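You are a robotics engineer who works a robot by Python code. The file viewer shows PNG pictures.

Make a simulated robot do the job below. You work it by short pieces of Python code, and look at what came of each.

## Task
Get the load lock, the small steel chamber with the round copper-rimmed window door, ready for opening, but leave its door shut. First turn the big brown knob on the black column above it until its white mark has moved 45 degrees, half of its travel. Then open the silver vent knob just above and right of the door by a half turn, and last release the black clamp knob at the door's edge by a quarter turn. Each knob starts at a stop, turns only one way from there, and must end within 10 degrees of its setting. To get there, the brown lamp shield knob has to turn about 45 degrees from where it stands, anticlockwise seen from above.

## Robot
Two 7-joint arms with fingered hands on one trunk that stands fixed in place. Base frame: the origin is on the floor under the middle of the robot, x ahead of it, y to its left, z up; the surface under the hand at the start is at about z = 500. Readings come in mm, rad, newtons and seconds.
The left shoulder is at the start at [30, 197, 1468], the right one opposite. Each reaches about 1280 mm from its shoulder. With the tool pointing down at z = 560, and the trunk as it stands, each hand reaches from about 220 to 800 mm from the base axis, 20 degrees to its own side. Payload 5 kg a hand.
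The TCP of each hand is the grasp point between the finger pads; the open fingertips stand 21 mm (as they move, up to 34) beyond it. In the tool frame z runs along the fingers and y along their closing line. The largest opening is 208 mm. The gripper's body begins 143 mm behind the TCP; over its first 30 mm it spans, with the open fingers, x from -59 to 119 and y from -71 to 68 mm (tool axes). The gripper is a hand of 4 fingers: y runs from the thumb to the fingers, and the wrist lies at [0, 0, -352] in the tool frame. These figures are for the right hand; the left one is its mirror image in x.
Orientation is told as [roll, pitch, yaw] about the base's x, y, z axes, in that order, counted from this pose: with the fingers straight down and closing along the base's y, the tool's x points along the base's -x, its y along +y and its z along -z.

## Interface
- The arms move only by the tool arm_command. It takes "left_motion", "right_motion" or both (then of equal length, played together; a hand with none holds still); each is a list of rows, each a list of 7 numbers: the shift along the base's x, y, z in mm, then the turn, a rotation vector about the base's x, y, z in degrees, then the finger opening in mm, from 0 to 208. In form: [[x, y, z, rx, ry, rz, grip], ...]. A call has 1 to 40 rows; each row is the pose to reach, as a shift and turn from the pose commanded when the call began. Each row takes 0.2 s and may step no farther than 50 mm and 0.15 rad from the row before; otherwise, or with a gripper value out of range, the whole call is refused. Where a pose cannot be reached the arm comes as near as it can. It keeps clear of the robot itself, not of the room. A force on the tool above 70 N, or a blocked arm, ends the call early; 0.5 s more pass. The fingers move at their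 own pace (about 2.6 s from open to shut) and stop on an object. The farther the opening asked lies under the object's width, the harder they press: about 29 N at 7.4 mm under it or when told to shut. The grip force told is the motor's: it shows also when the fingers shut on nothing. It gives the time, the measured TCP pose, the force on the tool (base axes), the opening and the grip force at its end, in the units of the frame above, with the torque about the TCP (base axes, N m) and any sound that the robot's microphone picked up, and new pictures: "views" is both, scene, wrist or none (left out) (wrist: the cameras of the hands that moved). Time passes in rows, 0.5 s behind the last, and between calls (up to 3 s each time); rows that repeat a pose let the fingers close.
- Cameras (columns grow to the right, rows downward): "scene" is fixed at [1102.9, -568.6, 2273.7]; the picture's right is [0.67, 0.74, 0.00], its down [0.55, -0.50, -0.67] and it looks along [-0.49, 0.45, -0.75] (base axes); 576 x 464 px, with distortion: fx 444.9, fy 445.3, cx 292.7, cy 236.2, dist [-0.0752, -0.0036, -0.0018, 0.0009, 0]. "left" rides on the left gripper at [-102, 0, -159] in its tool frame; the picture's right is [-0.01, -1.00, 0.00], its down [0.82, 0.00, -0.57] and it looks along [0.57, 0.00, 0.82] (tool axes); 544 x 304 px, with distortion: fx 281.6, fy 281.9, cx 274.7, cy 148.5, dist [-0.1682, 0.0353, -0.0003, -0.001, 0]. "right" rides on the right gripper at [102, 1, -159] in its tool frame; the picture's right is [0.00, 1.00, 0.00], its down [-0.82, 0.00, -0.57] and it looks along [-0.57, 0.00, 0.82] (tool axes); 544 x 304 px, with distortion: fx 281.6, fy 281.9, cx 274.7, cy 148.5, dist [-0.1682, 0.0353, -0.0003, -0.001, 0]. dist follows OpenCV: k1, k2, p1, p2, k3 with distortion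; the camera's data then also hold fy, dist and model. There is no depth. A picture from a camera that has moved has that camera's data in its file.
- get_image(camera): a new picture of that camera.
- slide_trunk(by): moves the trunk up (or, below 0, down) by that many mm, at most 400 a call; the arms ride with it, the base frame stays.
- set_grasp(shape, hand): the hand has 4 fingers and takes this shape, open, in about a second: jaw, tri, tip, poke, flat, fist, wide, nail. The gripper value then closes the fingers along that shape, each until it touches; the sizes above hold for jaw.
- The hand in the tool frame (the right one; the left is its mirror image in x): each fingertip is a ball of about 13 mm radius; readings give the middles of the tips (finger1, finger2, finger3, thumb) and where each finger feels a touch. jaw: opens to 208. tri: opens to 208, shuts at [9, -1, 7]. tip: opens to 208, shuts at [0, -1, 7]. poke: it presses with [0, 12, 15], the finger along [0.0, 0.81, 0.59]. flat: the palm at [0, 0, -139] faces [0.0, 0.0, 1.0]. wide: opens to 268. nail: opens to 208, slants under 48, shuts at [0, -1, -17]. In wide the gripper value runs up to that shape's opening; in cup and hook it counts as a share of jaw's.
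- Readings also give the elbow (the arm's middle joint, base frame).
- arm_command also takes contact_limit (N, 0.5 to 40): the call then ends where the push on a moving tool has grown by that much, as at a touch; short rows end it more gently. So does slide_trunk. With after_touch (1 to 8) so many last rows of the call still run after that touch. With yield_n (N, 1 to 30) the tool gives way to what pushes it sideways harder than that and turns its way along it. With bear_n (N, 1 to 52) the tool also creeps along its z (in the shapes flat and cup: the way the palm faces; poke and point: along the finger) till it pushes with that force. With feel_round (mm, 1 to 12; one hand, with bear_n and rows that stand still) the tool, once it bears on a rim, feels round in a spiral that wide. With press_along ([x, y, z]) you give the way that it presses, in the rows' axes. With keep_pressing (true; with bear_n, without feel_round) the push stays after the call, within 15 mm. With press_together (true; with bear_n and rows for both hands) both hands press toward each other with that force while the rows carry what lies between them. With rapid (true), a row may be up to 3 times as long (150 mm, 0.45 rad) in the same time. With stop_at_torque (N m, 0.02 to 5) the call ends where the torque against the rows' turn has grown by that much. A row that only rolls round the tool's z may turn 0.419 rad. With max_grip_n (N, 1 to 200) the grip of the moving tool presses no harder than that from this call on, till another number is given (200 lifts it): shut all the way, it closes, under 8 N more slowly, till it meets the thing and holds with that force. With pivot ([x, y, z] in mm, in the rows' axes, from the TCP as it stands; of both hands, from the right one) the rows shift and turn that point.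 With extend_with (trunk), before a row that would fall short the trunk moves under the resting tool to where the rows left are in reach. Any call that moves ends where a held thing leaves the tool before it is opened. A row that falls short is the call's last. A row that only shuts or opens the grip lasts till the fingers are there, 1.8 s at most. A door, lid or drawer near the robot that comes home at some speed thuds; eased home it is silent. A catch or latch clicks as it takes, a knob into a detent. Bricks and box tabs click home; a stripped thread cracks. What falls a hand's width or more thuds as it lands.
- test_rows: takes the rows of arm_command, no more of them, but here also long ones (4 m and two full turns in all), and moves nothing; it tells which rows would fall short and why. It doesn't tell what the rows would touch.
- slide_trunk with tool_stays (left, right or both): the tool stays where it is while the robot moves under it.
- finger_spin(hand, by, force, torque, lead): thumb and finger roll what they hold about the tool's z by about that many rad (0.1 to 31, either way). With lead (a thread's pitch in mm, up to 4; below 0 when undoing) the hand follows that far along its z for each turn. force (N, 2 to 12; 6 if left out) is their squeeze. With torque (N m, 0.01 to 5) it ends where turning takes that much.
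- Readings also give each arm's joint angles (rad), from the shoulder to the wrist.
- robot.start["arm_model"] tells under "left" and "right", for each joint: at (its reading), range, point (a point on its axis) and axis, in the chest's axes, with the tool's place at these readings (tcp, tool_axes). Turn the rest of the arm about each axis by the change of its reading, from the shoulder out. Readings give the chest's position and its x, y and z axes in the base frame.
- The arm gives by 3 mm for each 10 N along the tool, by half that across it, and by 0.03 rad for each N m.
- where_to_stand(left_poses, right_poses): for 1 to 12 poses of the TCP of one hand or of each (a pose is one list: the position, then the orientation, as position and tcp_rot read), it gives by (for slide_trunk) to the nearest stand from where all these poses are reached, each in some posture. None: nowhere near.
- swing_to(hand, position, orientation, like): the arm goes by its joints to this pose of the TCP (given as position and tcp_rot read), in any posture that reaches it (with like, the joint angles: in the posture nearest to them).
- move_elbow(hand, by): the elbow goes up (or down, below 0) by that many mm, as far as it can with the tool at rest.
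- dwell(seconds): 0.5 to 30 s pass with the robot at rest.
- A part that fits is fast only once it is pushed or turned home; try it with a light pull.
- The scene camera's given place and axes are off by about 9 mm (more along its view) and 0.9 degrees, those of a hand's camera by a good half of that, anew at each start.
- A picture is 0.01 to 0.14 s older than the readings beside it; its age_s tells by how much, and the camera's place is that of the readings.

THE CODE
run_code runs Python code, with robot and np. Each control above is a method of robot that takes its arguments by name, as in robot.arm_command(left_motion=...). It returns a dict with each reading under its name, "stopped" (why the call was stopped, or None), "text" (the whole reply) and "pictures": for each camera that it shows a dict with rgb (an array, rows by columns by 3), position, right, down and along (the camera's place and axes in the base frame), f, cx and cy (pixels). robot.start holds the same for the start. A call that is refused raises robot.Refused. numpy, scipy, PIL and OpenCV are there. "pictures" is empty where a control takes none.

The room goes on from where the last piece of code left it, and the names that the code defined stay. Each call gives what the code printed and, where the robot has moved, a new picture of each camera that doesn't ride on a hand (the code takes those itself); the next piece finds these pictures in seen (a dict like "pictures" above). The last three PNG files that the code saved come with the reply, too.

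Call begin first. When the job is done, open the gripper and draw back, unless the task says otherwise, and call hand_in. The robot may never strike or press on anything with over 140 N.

Request:
begin()

```text
The code runs in /workdir/runs/start0.
t: 0.0
left_position: [450.9, 51.1, 1801.4]
left_tcp_rot: [-0.001, 0.002, 0.0]
left_contact_force: [0.0, -1.0, 0.1]
left_moment: [0.02, 0.0, -0.03]
left_gripper_width: 207.8
left_grasp_force: 0.1
left_shape: jaw
left_fingertips: [[-36.9, 117.2, 8.2], [-0.2, 116.8, 8.6], [36.7, 116.7, 8.3], [0.2, -120.7, 6.2]]
left_joint angles: [-0.682, 0.194, 0.063, 1.161, -0.297, 2.012, 2.218]
left_elbow: [133.2, 274.9, 1933.3]
right_position: [532.1, -380.3, 1755.9]
right_tcp_rot: [0.002, 0.002, 0.001]
right_contact_force: [0.4, -0.5, -0.4]
right_moment: [0.0, -0.02, 0.03]
right_gripper_width: 208.1
right_grasp_force: 0.0
right_shape: jaw
right_fingertips: [[37.0, 116.0, 9.0], [-0.3, 116.3, 9.1], [-37.4, 116.3, 8.5], [0.1, -119.2, 6.3]]
right_joint angles: [-0.009, 0.124, 0.112, 1.084, -0.389, 1.95, -1.595]
right_elbow: [133.3, -351.6, 1908.6]
trunk travel left (down, up): [-320.0, 170.0]
chest position: [3.9, -0.7, 1466.2]
chest axes: [[1.0, 0.0002, -0.0026], [-0.0002, 1.0, 0.0008], [0.0026, -0.0008, 1.0]]
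at 0 s; pictures: scene
```

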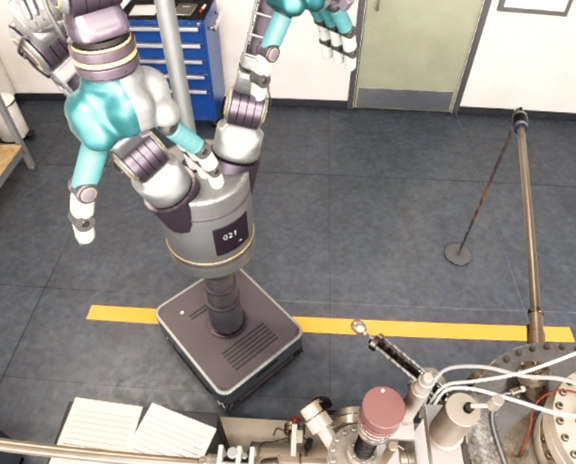

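```python
from PIL import Image
import cv2, json
print(robot.start.keys())
print(json.dumps(robot.start['arm_model'],default=str))
def save(p,name,s=2):
    im=Image.fromarray(p['rgb']); im=im.resize((im.width*s,im.height*s),Image.LANCZOS); im.save(name)
P={}
for c in ['scene','left','right']:
    r=robot.get_image(camera=c)
    p=r['pictures'][c]; P[c]=p
    print(c,{k:v for k,v in p.items() if k!='rgb'})
    save(p,c+'.png')
```

```text
dict_keys(['stopped', 'text', 't', 'left_position', 'left_tcp_rot', 'left_contact_force', 'left_moment', 'left_gripper_width', 'left_grasp_force', 'left_shape', 'left_fingertips', 'left_joint angles', 'left_elbow', 'right_position', 'right_tcp_rot', 'right_contact_force', 'right_moment', 'right_gripper_width', 'right_grasp_force', 'right_shape', 'right_fingertips', 'right_joint angles', 'right_elbow', 'trunk travel left (down, up)', 'chest position', 'chest axes', 'pictures', 'arm_model'])
{"left": {"at": [-0.68242, 0.19356, 0.06196, 1.16082, -0.29706, 2.01167, 2.21814], "range": [[-2.25147, 2.25147], [-1.46608, 2.05949], [-2.56563, 2.56563], [0.03491, 2.56563], [-2.86234, 2.86234], [-2.00713, 2.00713], [-3.00197, 3.00197]], "point": [[26.6, 136.9, -165.5], [26.1, 198.1, 1.6], [47.2, 230.2, 139.9], [127.4, 275.2, 464.8], [222.5, 218.8, 562.8], [438.6, 55.2, 692.1], [438.9, 55.1, 622.1]], "axis": [[-0.0025, 0.3437, 0.9391], [0.6314, 0.7288, -0.2651], [-0.1468, -0.2233, -0.9636], [0.6774, 0.6872, -0.2624], [-0.7196, 0.545, -0.4303], [0.603, 0.7977, 0.0019], [-0.0042, 0.0009, 1.0]], "slides": [false, false, false, false, false, false, false], "tcp": [440.1, 54.9, 339.9], "tool_axes": [[-1.0, -0.0001, -0.0042], [-0.0001, 1.0, -0.0009], [0.0042, -0.0009, -1.0]]}, "right": {"at": [-0.00785, 0.12357, 0.11118, 1.08367, -0.38991, 1.94883, -1.59541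], "range": [[-2.25147, 2.25147], [-1.46608, 2.05949], [-2.56563, 2.56563], [0.03491, 2.56563], [-2.86234, 2.86234], [-2.00713, 2.00713], [-3.00197, 3.00197]], "point": [[26.6, -134.7, -165.3], [26.1, -195.6, 2.0], [43.5, -244.2, 135.9], [126.4, -351.0, 445.3], [242.2, -370.2, 535.0], [520.7, -377.1, 647.0], [521.0, -377.1, 577.0]], "axis": [[0.0025, 0.3421, -0.9397], [-0.0088, 0.9396, 0.3421], [0.1209, -0.3386, 0.9332], [-0.1189, 0.9283, 0.3522], [0.9275, -0.0228, 0.3731], [0.0248, 0.9997, -0.0005], [0.0043, -0.0006, -1.0]], "slides": [false, false, false, false, false, false, false], "tcp": [522.2, -377.3, 294.9], "tool_axes": [[-1.0, 0.0002, -0.0043], [0.0002, 1.0, -0.0006], [0.0043, -0.0006, -1.0]]}}
scene {'position': array([1102.9, -568.6, 2273.7]), 'right': array([0.6737, 0.739 , 0.    ]), 'down': array([ 0.5512, -0.5025, -0.6661]), 'along': array([-0.4923,  0.4488, -0.7458]), 'f': 444.9, 'cx': 292.7, 'cy': 236.2, 'fy': 445.3, 'dist': array([-0.0752, -0.0036, -0.0018,  0.0009,  0.    ]), 'model': 'radial', 'age_s': 0.042}
left {'position': array([ 551.9,   53.1, 1961.5]), 'right': array([ 0.0041, -1.    , -0.0018]), 'down': array([-0.82  , -0.0044,  0.5724]), 'along': array([-0.5724, -0.0009, -0.82  ]), 'f': 281.6, 'cx': 274.7, 'cy': 148.5, 'fy': 281.9, 'dist': array([-0.1682,  0.0353, -0.0003, -0.001 ,  0.    ]), 'model': 'radial', 'age_s': 0.022}
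right {'position': array([ 430. , -380.5, 1914.2]), 'right': array([0.0058, 1.    , 0.0018]), 'down': array([ 0.821 , -0.0058,  0.5709]), 'along': array([ 0.5709, -0.0018, -0.821 ]), 'f': 281.6, 'cx': 274.7, 'cy': 148.5, 'fy': 281.9, 'dist': array([-0.1682,  0.0353, -0.0003, -0.001 ,  0.    ]), 'model': 'radial', 'age_s': 0.034}
at 0 s; pictures: scene.png, left.png, right.png
```

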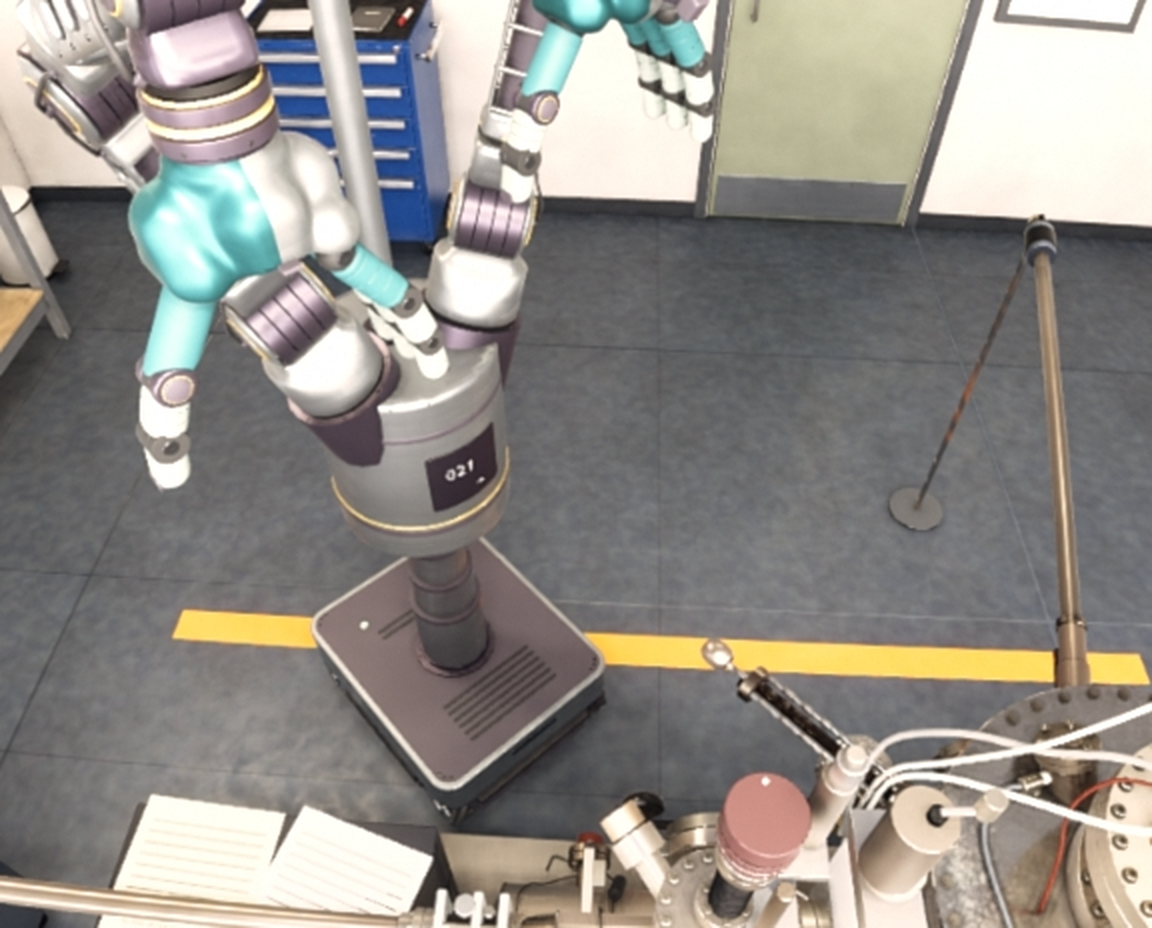

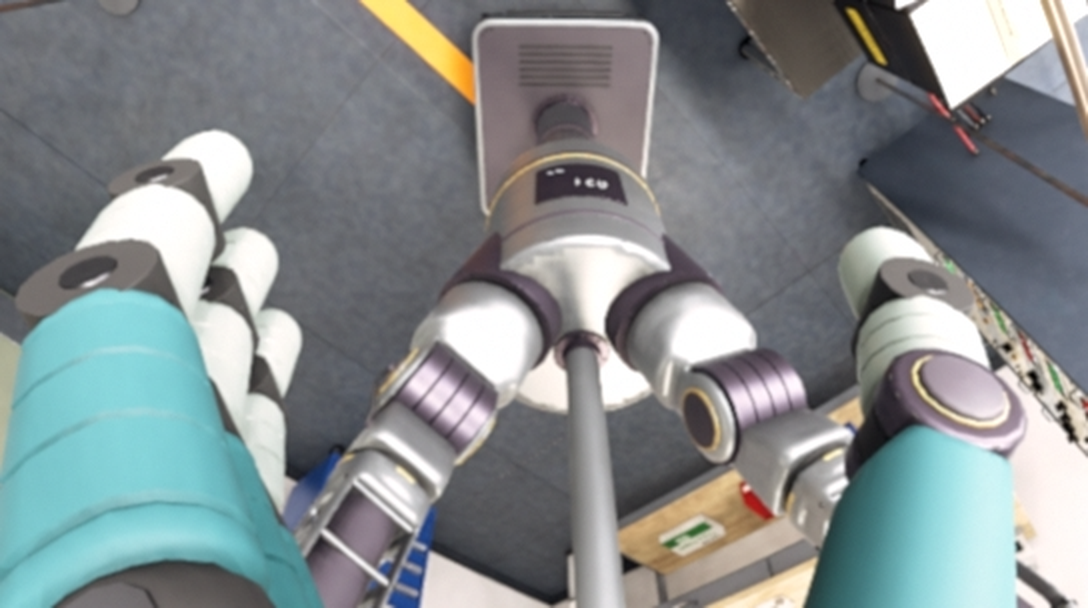

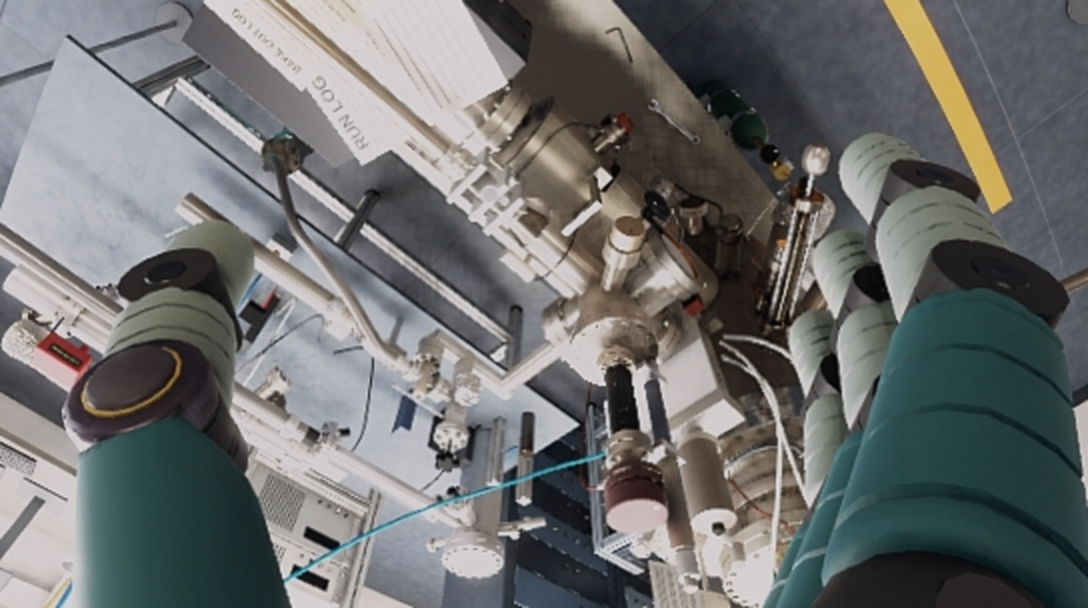

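```python
from scipy.spatial.transform import Rotation as Rot
def Kof(p): return np.array([[p['f'],0,p['cx']],[0,p['fy'],p['cy']],[0,0,1.]])
def Rof(p): return np.array([p['right'],p['down'],p['along']]).T
def ray(p,u,v):
    x=cv2.undistortPointsIter(np.array([[[u,v]]],float),Kof(p),np.array(p['dist']),None,None,(3,100,1e-9))[0,0]
    d=Rof(p)@np.array([x[0],x[1],1.]); return np.array(p['position']),d/np.linalg.norm(d)
def proj(p,X):
    X=np.atleast_2d(X).astype(float)
    Xc=(X-p['position'])@Rof(p)
    return cv2.projectPoints(Xc,np.zeros(3),np.zeros(3),Kof(p),np.array(p['dist']))[0][:,0]
def tri(*obs):
    A=np.zeros((3,3));b=np.zeros(3);rs=[]
    for p,u,v in obs:
        o,d=ray(p,u,v);M=np.eye(3)-np.outer(d,d);A+=M;b+=M@o;rs.append((o,M))
    X=np.linalg.solve(A,b)
    return X.round(1),[round(float(np.linalg.norm(M@(X-o))),1) for o,M in rs]
def atz(p,u,v,z):
    o,d=ray(p,u,v);return o+d*(z-o[2])/d[2]
def crop(p,name,u0,v0,u1,v1,s=6,grid=True,gamma=1.0):
    a=p['rgb'][v0:v1,u0:u1]
    if gamma!=1: a=(255*(a/255.)**gamma).astype(np.uint8)
    im=cv2.resize(a,None,fx=s,fy=s,interpolation=cv2.INTER_CUBIC).copy()
    if grid:
        st=10 if s>=6 else 20
        for u in range((u0//st+1)*st,u1,st):
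            x=int((u-u0+.5)*s);cv2.line(im,(x,0),(x,8),(0,255,0),1);cv2.putText(im,str(u),(x-12,20),0,0.4,(0,255,0),1)
        for v in range((v0//st+1)*st,v1,st):
            y=int((v-v0+.5)*s);cv2.line(im,(0,y),(8,y),(0,255,0),1);cv2.putText(im,str(v),(10,y+4),0,0.4,(0,255,0),1)
    Image.fromarray(im).save(name)
crop(P['scene'],'a.png',260,300,480,464,5)
crop(P['right'],'b.png',240,40,440,300,4)
print('brown',tri((P['scene'],382.5,408),(P['right'],318,256)))
print('silver',tri((P['scene'],311,410),(P['right'],314,113)))
print('wobble',tri((P['scene'],359,326),(P['right'],408,79)))
```

```text
brown (array([1001.6, -277.7, 1535. ]), [4.4, 4.4])
silver (array([ 829.4, -259.4, 1152.7]), [2.3, 2.3])
wobble (array([ 731.9,   37.6, 1104.3]), [1.0, 1.0])
at 0 s; pictures: a.png, b.png
```

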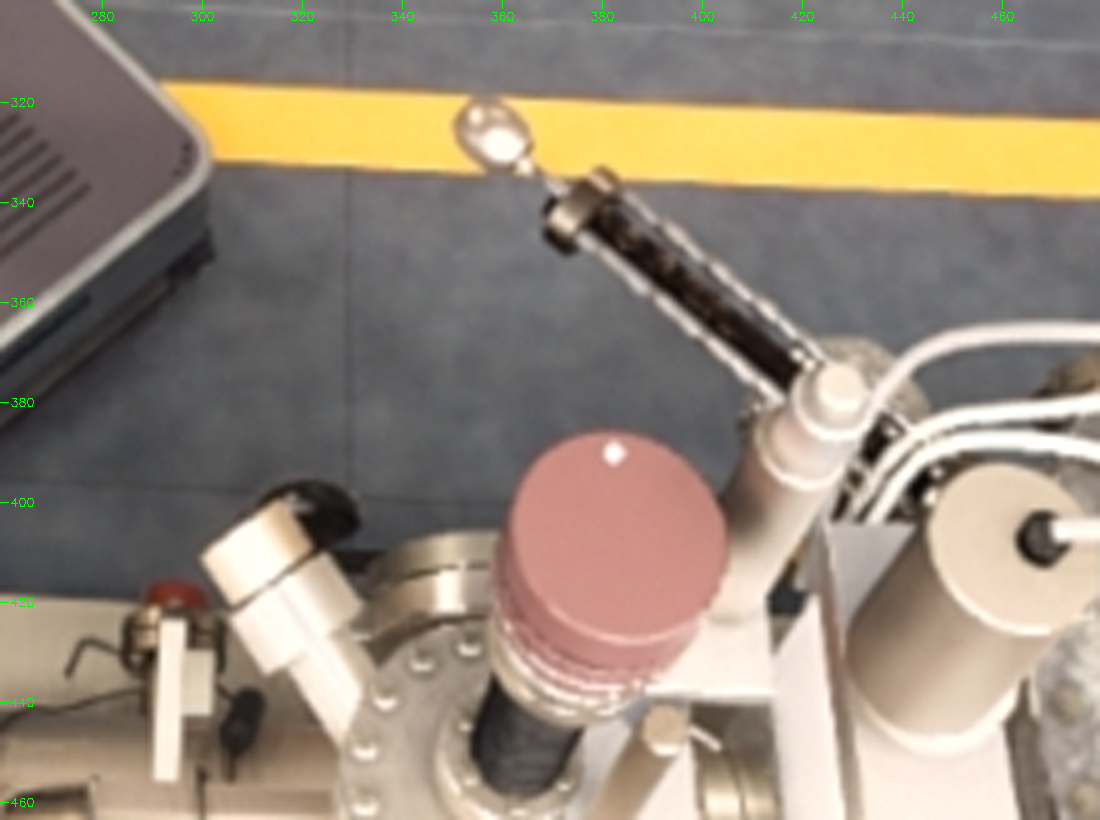

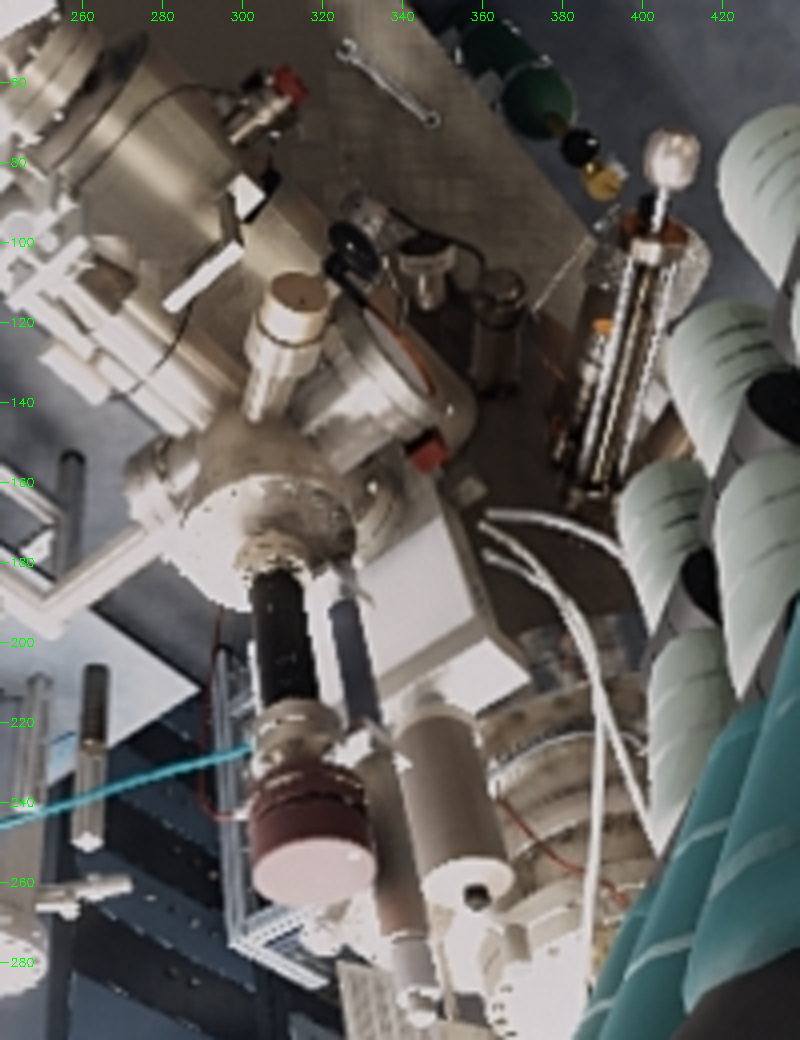

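```python
R0=np.diag([-1.,1,-1])
def rpy2R(r): return Rot.from_euler('xyz',r).as_matrix()@R0
def R2rpy(R): return Rot.from_matrix(R@R0.T).as_euler('xyz')
def unit(v): v=np.array(v,float); return v/np.linalg.norm(v)
def Rzx(z,x):
    z=unit(z);x=np.array(x,float);x=unit(x-z*(x@z));return np.array([x,np.cross(z,x),z]).T
S={'last':robot.start}
def upd(r):
    S['last']=r; return r
def pose(h):
    r=S['last'];return np.array(r[h+'_position'],float),rpy2R(r[h+'_tcp_rot'])
def show(r=None,h=None):
    r=r or S['last']
    print('t',r['t'],'stopped',r['stopped'])
    for hh in ([h] if h else ['left','right']):
        print(hh,'pos',r[hh+'_position'],'rot',r[hh+'_tcp_rot'],'F',r[hh+'_contact_force'],'M',r[hh+'_moment'],'w',r[hh+'_gripper_width'],'gf',r[hh+'_grasp_force'],'q',r[hh+'_joint angles'],'elbow',r[hh+'_elbow'])
def rows_to(h,p,R,grip,step=40,astep=0.12):
    p0,Ra=pose(h)
    d=np.array(p,float)-p0; rv=Rot.from_matrix(R@Ra.T).as_rotvec()
    n=int(max(1,np.ceil(np.linalg.norm(d)/step),np.ceil(np.linalg.norm(rv)/astep)))
    return [list(d*k/n)+list(np.degrees(rv)*k/n)+[grip] for k in range(1,n+1)]
n=unit([-0.74,0.67,0])
Rv=Rzx(-n,[0,0,-1])
print(R2rpy(Rv))
rows=rows_to('left',[560,100,1330],Rv,208)
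print(len(rows))
print(robot.test_rows(left_motion=rows)['text'])
print(robot.where_to_stand(left_poses=[[560,100,1330]+list(R2rpy(Rv))])['text'])
```

```text
solution.py:74: UserWarning: Gimbal lock detected. Setting third angle to zero since it is not possible to uniquely determine all angles.
[-0.7357935  -1.57079633  0.        ]
15
left hand would fall short: row 10, 11, 12, 13, 14, 15 (row 10: joint 4 at its end (1 is at the shoulder); short by 30.0 mm and 0.105 rad; the last pose is in reach with the trunk moved by 50.0 mm; with extend_with the robot looks for a place from which the rows are in reach)
left fingertips at the last pose, as now bent (base frame): [[641.0, 184.0, 1369.0], [641.0, 184.0, 1332.0], [641.0, 184.0, 1295.0], [481.0, 9.0, 1332.0]]
by: 100.0
at 0 s; pictures: scene
```

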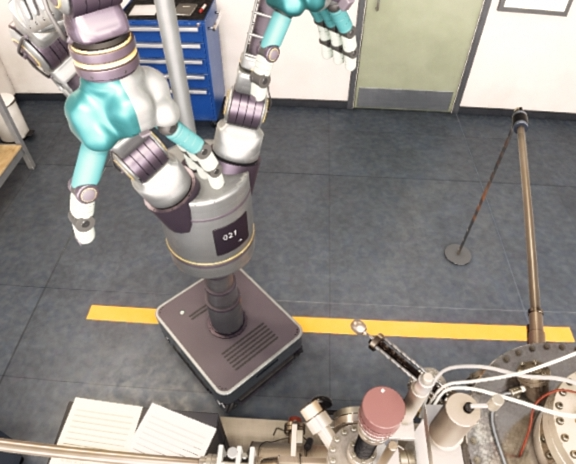

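```python
import warnings; warnings.filterwarnings('ignore')
from scipy.optimize import least_squares
AM=robot.start['arm_model']
def fk(h,q,chest=None,full=False):
    m=AM[h]; r=S['last']
    c=np.array(r['chest position'] if chest is None else chest,float); C=np.array(r['chest axes']).T
    R=np.eye(3);t=np.zeros(3);pts=[]
    for i in range(7):
        a=unit(m['axis'][i]);p=np.array(m['point'][i])
        pts.append(R@p+t)
        Ri=Rot.from_rotvec(a*(q[i]-m['at'][i])).as_matrix()
        t=R@(p-Ri@p)+t;R=R@Ri
    P_=C@(R@np.array(m['tcp'])+t)+c; Rt=C@R@np.array(m['tool_axes']).T
    if full: return P_,Rt,[C@x+c for x in pts]
    return P_,Rt
def ik(h,p,R,q0,chest=None,w=0.5):
    rg=np.array(AM[h]['range']);q0=np.clip(q0,rg[:,0]+.02,rg[:,1]-.02)
    def f(q):
        P_,Rt=fk(h,q,chest)
        return np.r_[P_-p,300*Rot.from_matrix(Rt@R.T).as_rotvec(),w*(q-q0)]
    s=least_squares(f,q0,bounds=(rg[:,0]+.01,rg[:,1]-.01))
    return s.x.round(3),round(float(np.linalg.norm(s.fun[:6])),1)
for h in ['left','right']:
    print(fk(h,S['last'][h+'_joint angles'],full=True))
print(atz(P['scene'],458,254,0), atz(P['scene'],520,118,1080),atz(P['scene'],535,330,1080))
for p,zd in [([660,20,1400],[.74,-.67,-.2]),([660,60,1400],[.74,-.67,-.2]),([640,60,1400],[.74,-.67,-.3])]:
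    Rv=Rzx(zd,[0,0,-1])
    rows=rows_to('left',p,Rv,208)
    print(len(rows),robot.test_rows(left_motion=rows)['text'])
    q,e=ik('left',p,Rv,S['last']['left_joint angles']);print(q,e,np.round(fk('left',q,full=True)[2][3]))
```

```text
(array([ 444.71715145,   53.72986442, 1804.81970079]), array([[-1.00001157e+00,  6.35095984e-04,  9.47046759e-04],
       [ 6.41243558e-04,  1.00000050e+00,  2.99336183e-04],
       [-9.46785519e-04,  2.99837948e-04, -1.00001243e+00]]), [array([  30.04232,  136.33772, 1300.74036]), array([  29.96452296,  197.40391823, 1467.89062795]), array([  51.47309348,  229.36511348, 1606.16032926]), array([ 132.61706308,  274.0229051 , 1930.87431977]), array([ 227.97441733,  217.4661001 , 2028.53409953]), array([ 444.36282392,   53.60747268, 2157.02412653]), array([ 444.43509505,   53.59142265, 2087.02319239])])
(array([ 526.77661254, -376.82274763, 1759.43583423]), array([[-1.00001046e+00, -2.03789409e-03,  5.11066182e-04],
       [-2.03266622e-03,  9.99997827e-01,  1.13418810e-03],
       [-5.13092240e-04,  1.13175916e-03, -1.00001235e+00]]), [array([  30.09716, -135.26244, 1300.72308]), array([  30.04431355, -196.29643933, 1467.97563835]), array([  47.86324688, -244.97774268, 1601.79152761]), array([ 131.71916465, -351.87191493, 1910.90260311]), array([ 247.79993641, -370.88095743, 2000.28067282]), array([ 526.61073844, -377.23332334, 2111.5401107 ]), array([ 526.64540197, -377.11193301, 2041.53932261])])
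[ 464.27990673 1507.46993727    0.        ] [ 491.68212753 1485.39624452 1080.        ] [1108.84493996  441.02526101 1080.        ]
13 every row is in reach
left fingertips at the last pose, as now bent (base frame): [[747.0, 99.0, 1437.0], [741.0, 104.0, 1400.0], [736.0, 109.0, 1364.0], [581.0, -71.0, 1401.0]]
[ 0.128  0.366 -0.007  2.49  -0.907 -0.959  1.536] 0.0 [ 240.  371. 1864.]
13 every row is in reach
left fingertips at the last pose, as now bent (base frame): [[747.0, 139.0, 1437.0], [741.0, 144.0, 1400.0], [736.0, 149.0, 1364.0], [581.0, -31.0, 1401.0]]
[ 0.208  0.339 -0.026  2.471 -1.038 -0.963  1.606] 0.0 [ 225.  387. 1864.]
13 every row is in reach
left fingertips at the last pose, as now bent (base frame): [[729.0, 137.0, 1435.0], [721.0, 144.0, 1400.0], [713.0, 151.0, 1364.0], [561.0, -31.0, 1400.0]]
[ 0.098  0.248 -0.107  2.503 -1.056 -0.843  1.683] 0.0 [ 188.  372. 1887.]
at 0 s; pictures: scene
```

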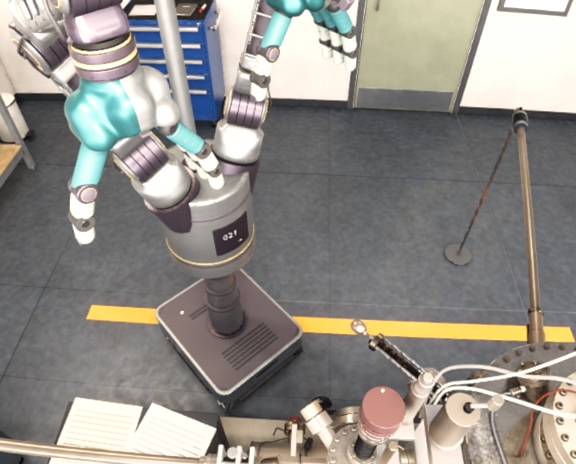

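```python
CMD={}
def go(h,p,R,grip,step=40,astep=0.12,views='wrist',**kw):
    rows=rows_to(h,p,R,grip,step,astep)
    r=upd(robot.arm_command(**{h+'_motion':rows},views=views,**kw))
    show(r,h)
    return r
def pic(c):
    r=robot.get_image(camera=c); return r['pictures'][c]
Rv=Rzx([.74,-.67,-.15],[0,0,-1])
r=go('left',[660,40,1400],Rv,208)
P['l1']=pic('left');save(P['l1'],'l.png')
print(r['text'])
```

```text
t 5.4 stopped None
left pos [660.1, 41.1, 1403.3] rot [0.01, -1.422, -0.739] F [0.0, 0.4, 0.2] M [0.01, -0.01, 0.02] w 207.8 gf 0.2 q [-1.981, -0.688, -2.04, 2.499, -0.721, -0.576, 0.993] elbow [192.7, 578.1, 1705.5]
t: 5.4
left_position: [660.1, 41.1, 1403.3]
left_tcp_rot: [0.01, -1.422, -0.739]
left_contact_force: [0.0, 0.4, 0.2]
left_moment: [0.01, -0.01, 0.02]
left_gripper_width: 207.8
left_grasp_force: 0.2
left_shape: jaw
left_fingertips: [[-36.9, 117.2, 8.2], [-0.2, 116.8, 8.6], [36.7, 116.7, 8.3], [0.2, -120.7, 6.2]]
left_joint angles: [-1.981, -0.688, -2.04, 2.499, -0.721, -0.576, 0.993]
left_elbow: [192.7, 578.1, 1705.5]
right_position: [531.6, -378.2, 1756.3]
right_tcp_rot: [0.0, 0.002, 0.001]
right_contact_force: [-0.5, -0.4, 0.8]
right_moment: [-0.05, -0.02, 0.03]
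right_gripper_width: 208.1
right_grasp_force: 0.0
right_shape: jaw
right_fingertips: [[37.0, 116.0, 9.0], [-0.3, 116.3, 9.1], [-37.4, 116.3, 8.5], [0.1, -119.2, 6.3]]
right_joint angles: [-0.007, 0.122, 0.112, 1.086, -0.389, 1.95, -1.595]
right_elbow: [133.5, -350.2, 1911.5]
left joints allow a turn about the tool's z of: [4.189, -3.665]
trunk travel left (down, up): [-320.0, 170.0]
chest position: [4.9, 0.2, 1465.7]
chest axes: [[1.0, 0.0, -0.0027], [0.0, 1.0, -0.0002], [0.0027, 0.0002, 1.0]]
at 5 s; pictures: scene, l.png
```

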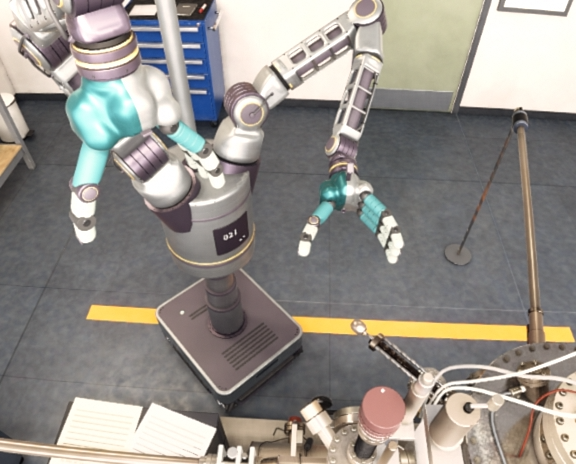

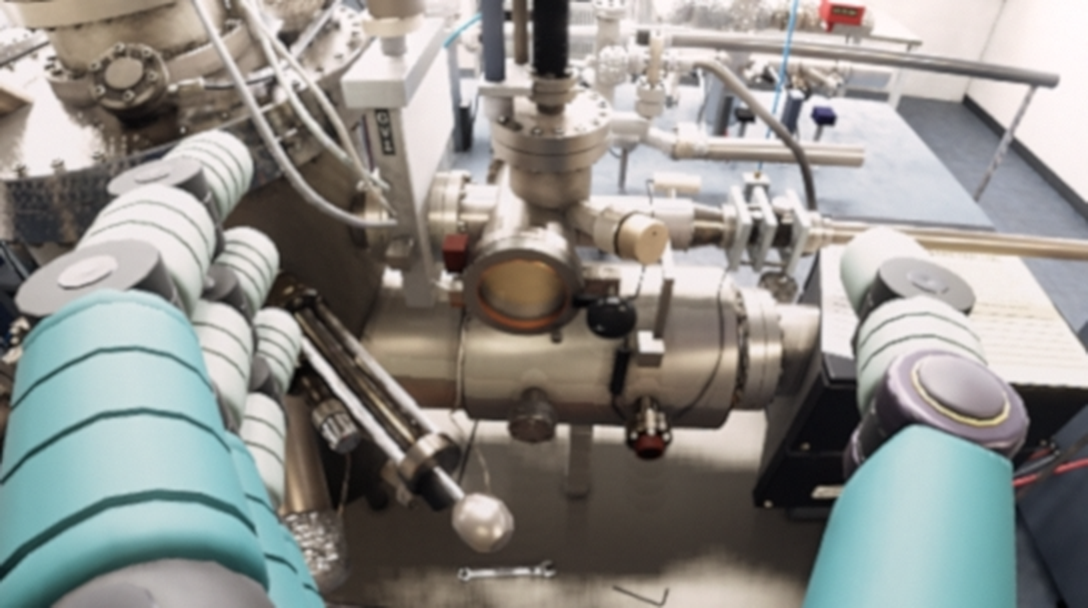

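```python
crop(P['l1'],'a.png',210,60,360,200,7)
print('black',tri((P['l1'],305.5,159),(P['scene'],323,402),(P['right'],328,101)))
print('silver',tri((P['l1'],325,120),(P['right'],314,112)))
print('wob',tri((P['l1'],241,261),(P['scene'],359,326),(P['right'],408,79)))
print('door',tri((P['l1'],261,146),(P['right'],338,124)))
```

```text
black (array([ 822.9, -203. , 1088.6]), [6.4, 3.8, 6.8])
silver (array([ 829.7, -261.2, 1159.1]), [6.9, 6.9])
wob (array([ 732.7,   44.1, 1095. ]), [3.7, 3.8, 3.7])
door (array([ 921.3, -159.9, 1078.9]), [10.3, 10.3])
at 5 s; pictures: a.png
```

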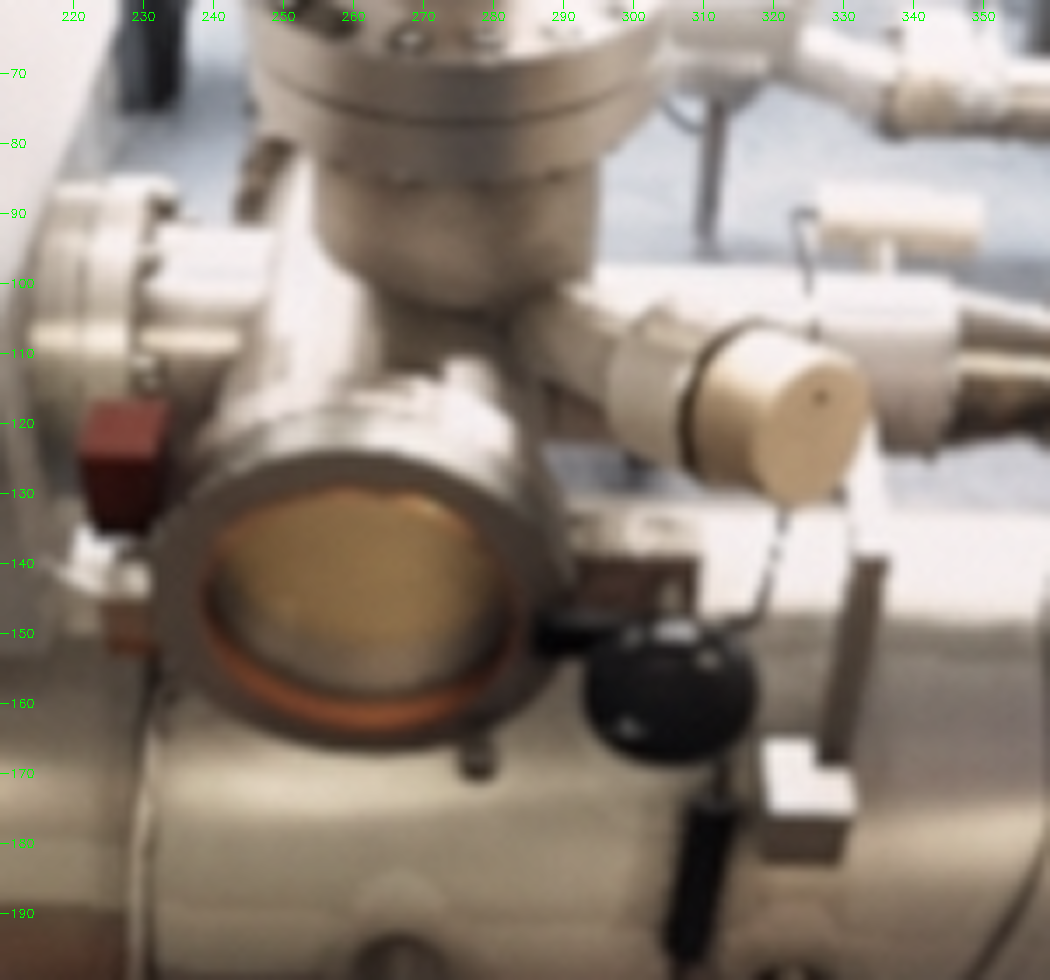

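```python
Rv=Rzx([.74,-.67,0.15],[0,0,-1])
p=[800,-60,1600]
print(robot.test_rows(left_motion=rows_to('left',p,Rv,208))['text'])
r=go('left',p,Rv,208)
P['l2']=pic('left');save(P['l2'],'l.png')
```

```text
every row is in reach
left fingertips at the last pose, as now bent (base frame): [[878.0, 26.0, 1636.0], [882.0, 22.0, 1600.0], [886.0, 18.0, 1563.0], [720.0, -151.0, 1599.0]]
t 7.9 stopped None
left pos [795.5, -57.7, 1599.7] rot [-3.127, -1.424, 2.386] F [-0.2, 0.5, 0.3] M [-0.02, 0.0, 0.03] w 207.8 gf 0.1 q [-2.255, -0.932, -1.827, 2.157, -0.459, -0.522, 0.757] elbow [306.8, 551.7, 1634.3]
at 8 s; pictures: scene, l.png
```

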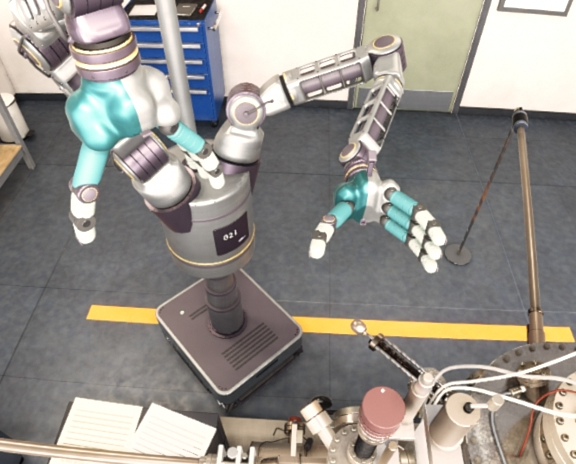

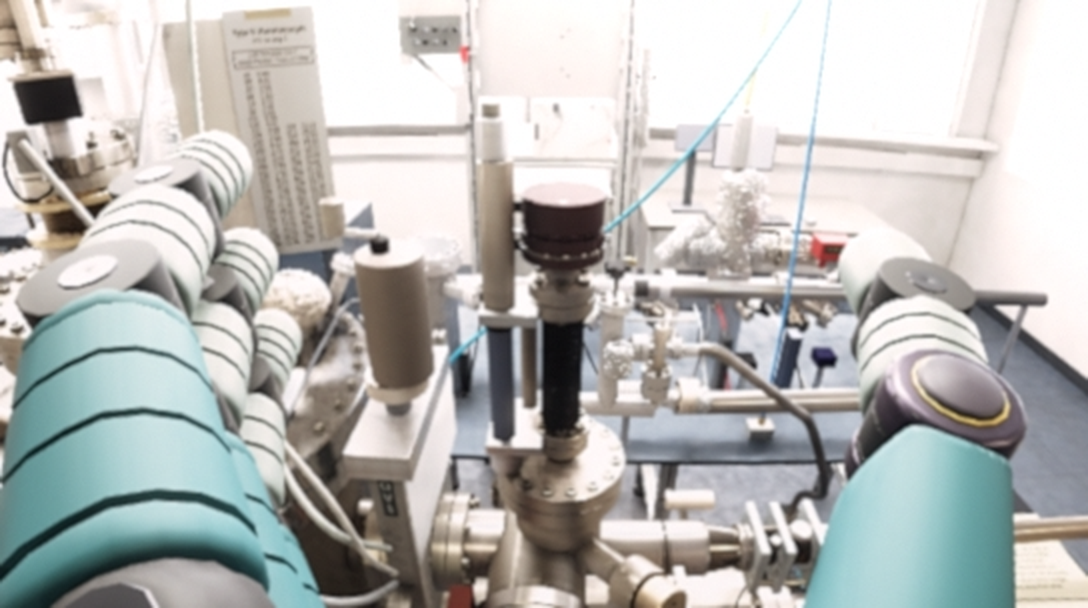

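```python
crop(P['l2'],'a.png',220,40,340,180,7,gamma=0.7)
P['s2']=seen['scene']
print('brown',tri((P['l2'],282,97),(P['scene'],383,407),(P['right'],318,257)))
print('micro top',tri((P['l2'],245,53),(P['scene'],428.5,377),(P['right'],344,292)))
print('gv top',tri((P['l2'],195,126),(P['scene'],464,409),(P['right'],356.5,260)))
```

```text
brown (array([1004.7, -275.7, 1538.4]), [5.8, 4.2, 7.2])
micro top (array([1033.2, -220.2, 1615.1]), [5.6, 5.8, 9.6])
gv top (array([1100.2, -153.5, 1489.1]), [5.6, 4.4, 8.2])
at 8 s; pictures: a.png
```

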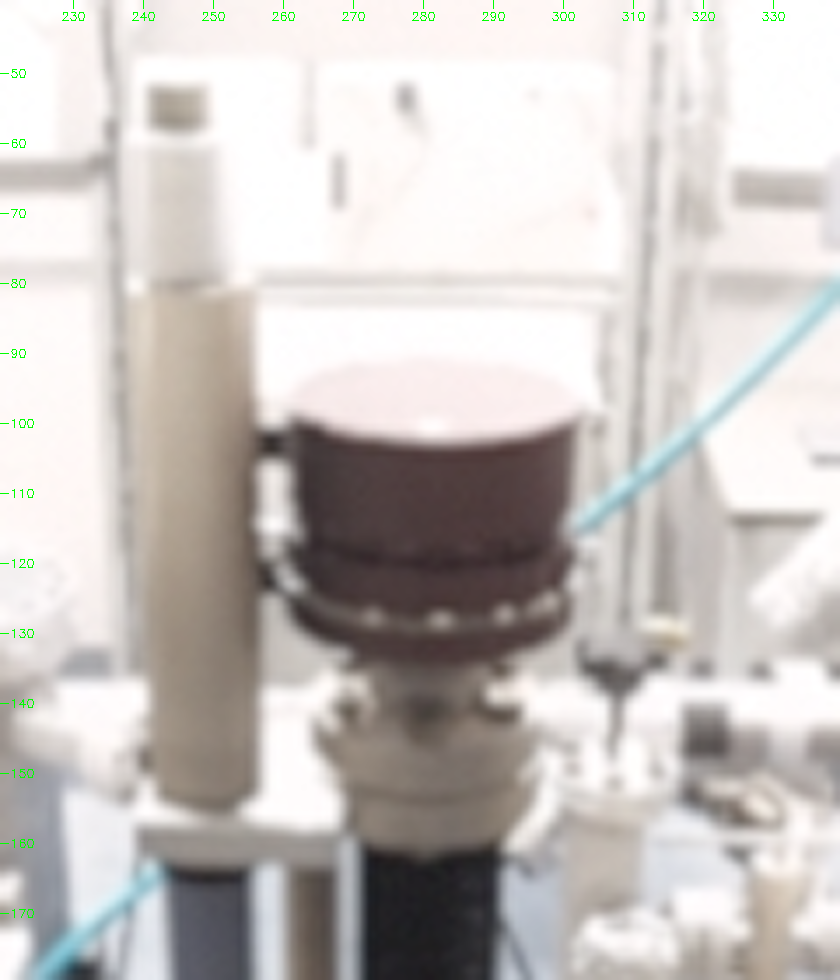

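```python
Rl=Rzx([.74,-.67,0.15],[0,0,-1])
r=go('left',[730,30,1600],Rl,208)
r=upd(robot.set_grasp(shape='tip',hand='right')); print(r['right_fingertips'],r['right_gripper_width'])
def Rapp(az,tilt):
    a=np.radians(az);t=np.radians(tilt)
    return Rzx([-np.cos(a)*np.cos(t),-np.sin(a)*np.cos(t),-np.sin(t)],[0,0,1])
Rr=Rapp(180,45)
p=[800,-330,1720]
print(robot.test_rows(right_motion=rows_to('right',p,Rr,120))['text'])
```

```text
t 9.1 stopped None
left pos [735.6, 29.1, 1601.3] rot [3.105, -1.424, 2.439] F [0.9, 0.4, 0.6] M [0.01, 0.04, -0.03] w 207.8 gf 0.1 q [-1.944, -0.935, -1.653, 2.302, -0.555, -0.428, 0.812] elbow [209.7, 615.9, 1615.6]
[[37.2, 163.6, -18.7], [-0.3, 116.3, 9.1], [-37.1, 162.8, -18.3], [-0.3, -120.1, 6.2]] 208.1
right hand would fall short: row 19, 20, 21, 22, 23, 24, 25, 26, 27 (row 19: joint 7 at its end (1 is at the shoulder); short by 12.0 mm and 0.122 rad; another posture of the arm reaches the last pose; with extend_with the robot looks for a place from which the rows are in reach)
right fingertips at the last pose, as now bent (base frame): [[811.0, -493.0, 1762.0], [805.0, -446.0, 1716.0], [759.0, -493.0, 1709.0], [802.0, -210.0, 1718.0]]
at 10 s; pictures: scene
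```

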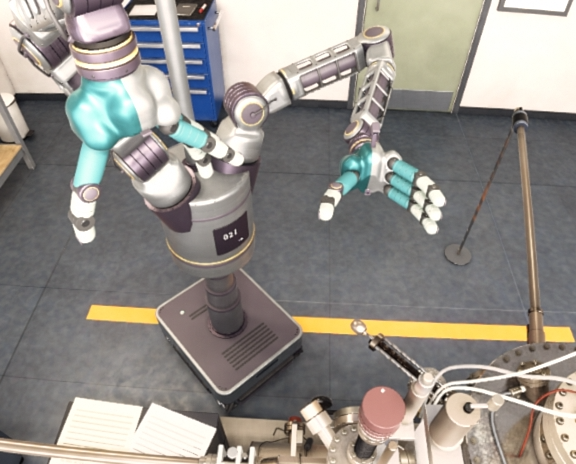

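```python
rows=[[0,0,0,0,0,-170*k/12,120] for k in range(1,13)]
print(robot.test_rows(right_motion=rows)['text'])
r=upd(robot.arm_command(right_motion=rows,views='none'));show(r,'right')
Rr=Rapp(185,25)
p=[830,-300,1620]
print(robot.test_rows(right_motion=rows_to('right',p,Rr,120))['text'])
```

```text
every row is in reach
right fingertips at the last pose, as now bent (base frame): [[594.0, -533.0, 1776.0], [550.0, -493.0, 1748.0], [522.0, -546.0, 1776.0], [509.0, -261.0, 1751.0]]
t 12.9 stopped None
right pos [529.9, -380.2, 1754.7] rot [0.006, -0.004, -2.978] F [0.7, -0.3, 0.0] M [-0.03, 0.0, 0.04] w 119.5 gf 0.0 q [-0.173, 0.119, -0.086, 1.096, -0.368, 1.936, 1.363] elbow [131.4, -345.2, 1912.6]
every row is in reach
right fingertips at the last pose, as now bent (base frame): [[843.0, -462.0, 1666.0], [844.0, -370.0, 1620.0], [812.0, -465.0, 1599.0], [828.0, -222.0, 1620.0]]
at 13 s; pictures: scene
```

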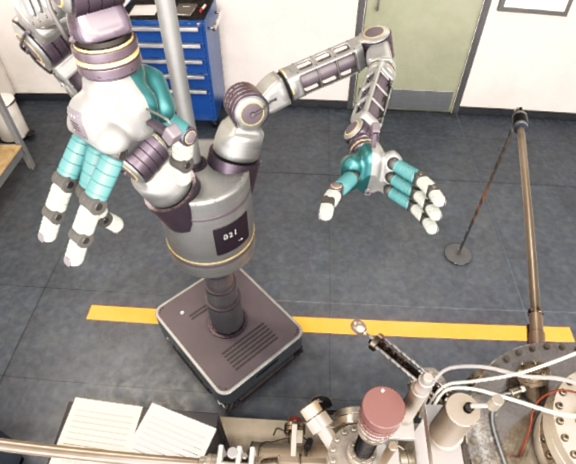

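```python
r=go('right',p,Rr,120)
print(r['right_fingertips'])
P['r1']=pic('right');save(P['r1'],'r.png')
P['l3']=pic('left');save(P['l3'],'l.png')
```

```text
t 16.6 stopped None
right pos [830.7, -297.8, 1625.7] rot [0.019, 1.136, -3.019] F [-0.8, 2.3, 0.1] M [-0.16, -0.05, -0.3] w 119.7 gf 0.0 q [-0.244, 0.033, -0.293, 1.962, -0.569, 0.017, 1.759] elbow [86.8, -358.2, 1917.7]
[[37.2, 163.9, -20.0], [0.0, 71.4, 7.9], [-38.1, 164.0, -20.2], [-0.2, -75.8, 6.3]]
at 17 s; pictures: scene, r.png, l.png
```

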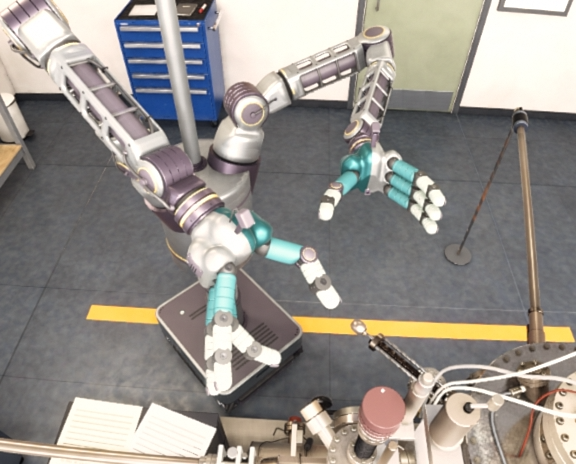

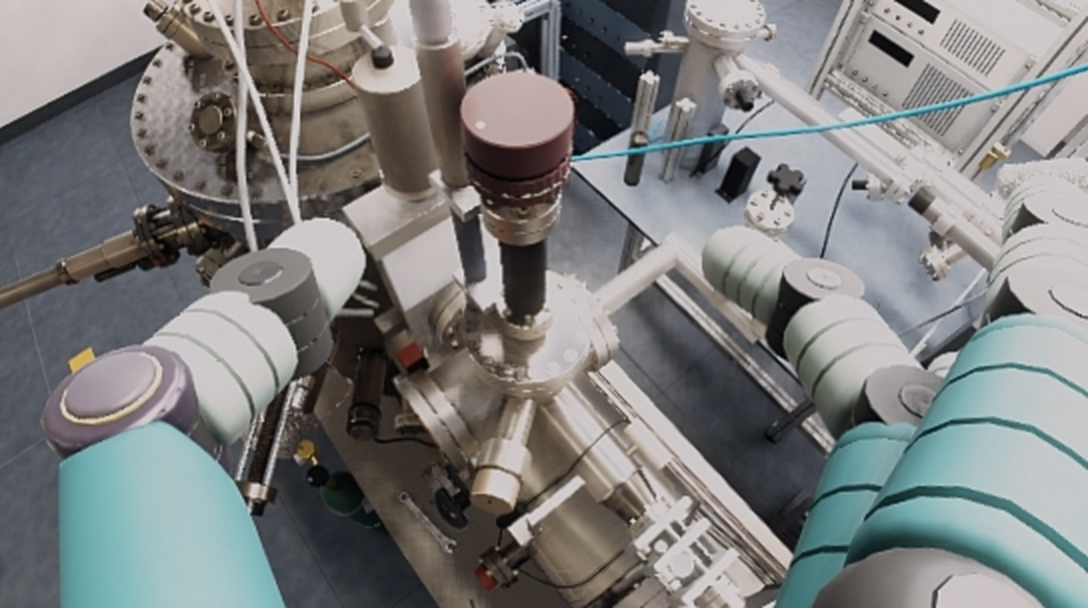

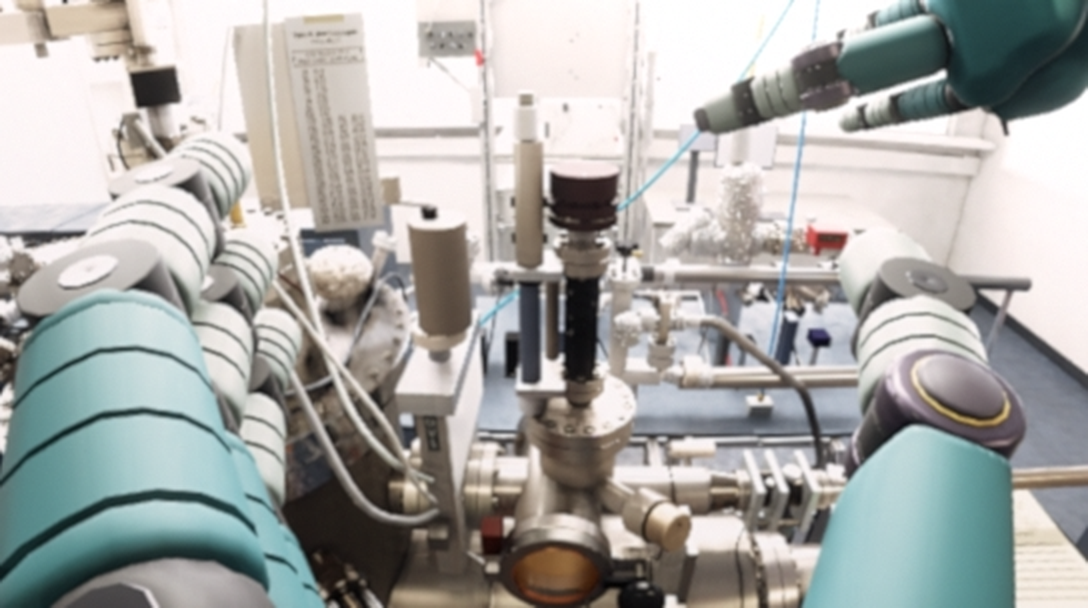

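```python
crop(P['r1'],'a.png',200,0,320,130,7)
# cable
cl=[(226,180),(240,167),(305,115),(340,82),(370,45),(398,3)]
cr=[(290,79),(350,72),(420,63),(480,51),(540,35)]
crd=np.array([np.interp(np.linspace(290,540,200),[c[0] for c in cr],[c[k] for c in cr]) for k in (0,1)]).T
for c in cl:
    best=min((tri((P['l2'],*c),(P['r1'],*d))[::-1] for d in crd),key=lambda x:x[0][0]);print(c,best)
K0=np.array([1003,-277,1520.])
Rr=Rapp(225,10);p=K0-Rr[:,2]*170+[0,0,30]
print(p,robot.test_rows(right_motion=rows_to('right',p,Rr,120))['text'])
```

```text
(226, 180) ([0.0, 0.0], array([1308.9, -328.6, 1201. ]))
(240, 167) ([0.0, 0.0], array([1228.8, -328.8, 1282.5]))
(305, 115) ([0.0, 0.0], array([1173.6, -526.9, 1402.2]))
(340, 82) ([0.0, 0.0], array([1024.5, -467.7, 1535.2]))
(370, 45) ([0.2, 0.2], array([ 870.9, -305.7, 1639.8]))
(398, 3) ([7.7, 7.7], array([ 830.5, -304.1, 1691.2]))
[ 884.61807915 -395.38192085 1579.5201902 ] every row is in reach
right fingertips at the last pose, as now bent (base frame): [[991.0, -522.0, 1620.0], [941.0, -442.0, 1578.0], [982.0, -531.0, 1547.0], [835.0, -339.0, 1579.0]]
at 17 s; pictures: scene, a.png
```

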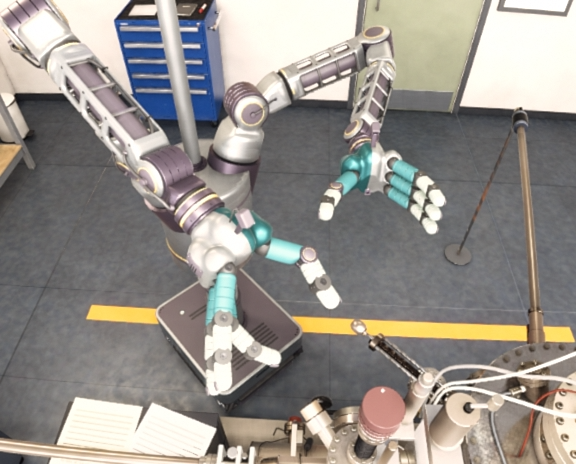

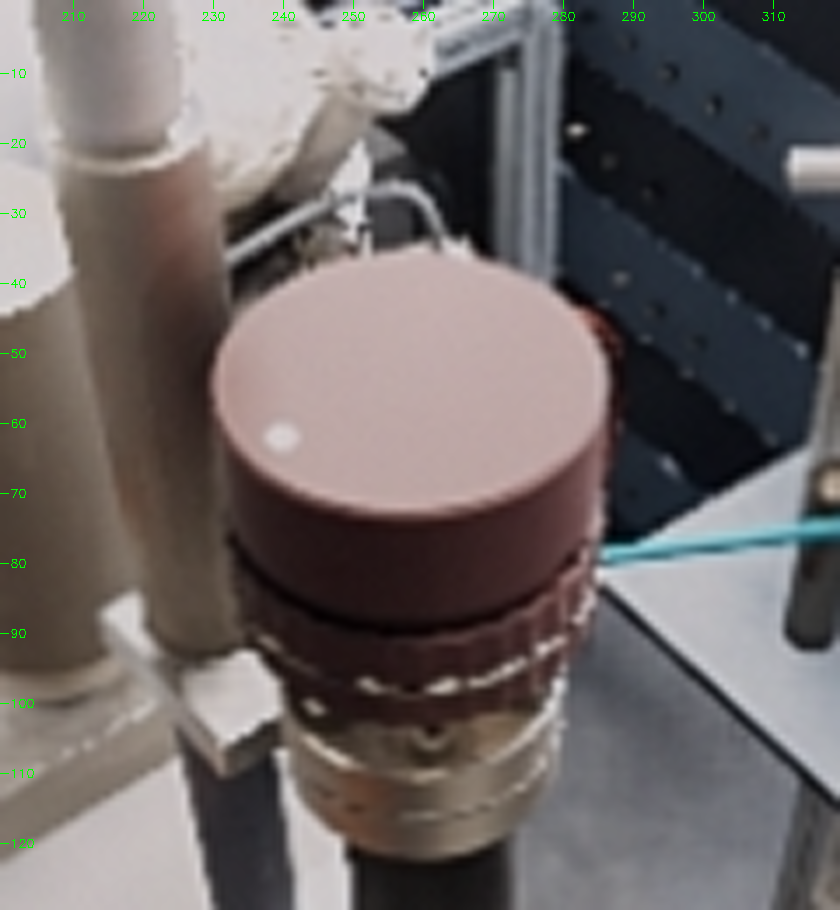

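```python
def cablemask(p):
    a=p['rgb'].astype(int);m=(a[...,2]-a[...,0]>45)&(a[...,1]-a[...,0]>35)&(a[...,2]>120)&(a[...,2]>=a[...,1]-5)
    return m
from scipy.ndimage import distance_transform_edt as edt
cr0=np.array([(302,227),(265,236),(225,250),(190,265),(160,280),(145,288)])
def dcurve(c,uv):
    t=np.linspace(0,len(c)-1,600);d=np.array([np.interp(t,range(len(c)),np.array(c)[:,k]) for k in (0,1)]).T
    return np.min(np.linalg.norm(d-uv,axis=1))
for c in cl:
    o,d=ray(P['l2'],*c)
    out=[]
    for s in np.arange(300,1500,5):
        X=o+d*s
        out.append((dcurve(cr0,proj(P['right'],X)[0]),s,X.round(),proj(P['r1'],X)[0].round(),round(dcurve(cr,proj(P['r1'],X)[0]),1)))
    print(c,min(out,key=lambda x:x[0]))
```

```text
(226, 180) (np.float64(0.14698373563097228), np.int64(815), array([1257., -297., 1239.]), array([290.,  80.]), np.float64(1.4))
(240, 167) (np.float64(0.08735891453973778), np.int64(915), array([1320., -392., 1218.]), array([324.,  73.]), np.float64(2.4))
(305, 115) (np.float64(0.08180228911104996), np.int64(875), array([1207., -566., 1384.]), array([415.,  63.]), np.float64(0.8))
(340, 82) (np.float64(0.18067218872536786), np.int64(885), array([1152., -657., 1484.]), array([486.,  50.]), np.float64(1.0))
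(370, 45) (np.float64(7.860930208346586), np.int64(870), array([1089., -700., 1599.]), array([573.,  22.]), np.float64(35.3))
(398, 3) (np.float64(38.8551384777531), np.int64(745), array([ 981., -617., 1712.]), array([790., -88.]), np.float64(278.9))
at 17 s; pictures: none, as the robot has not moved
```

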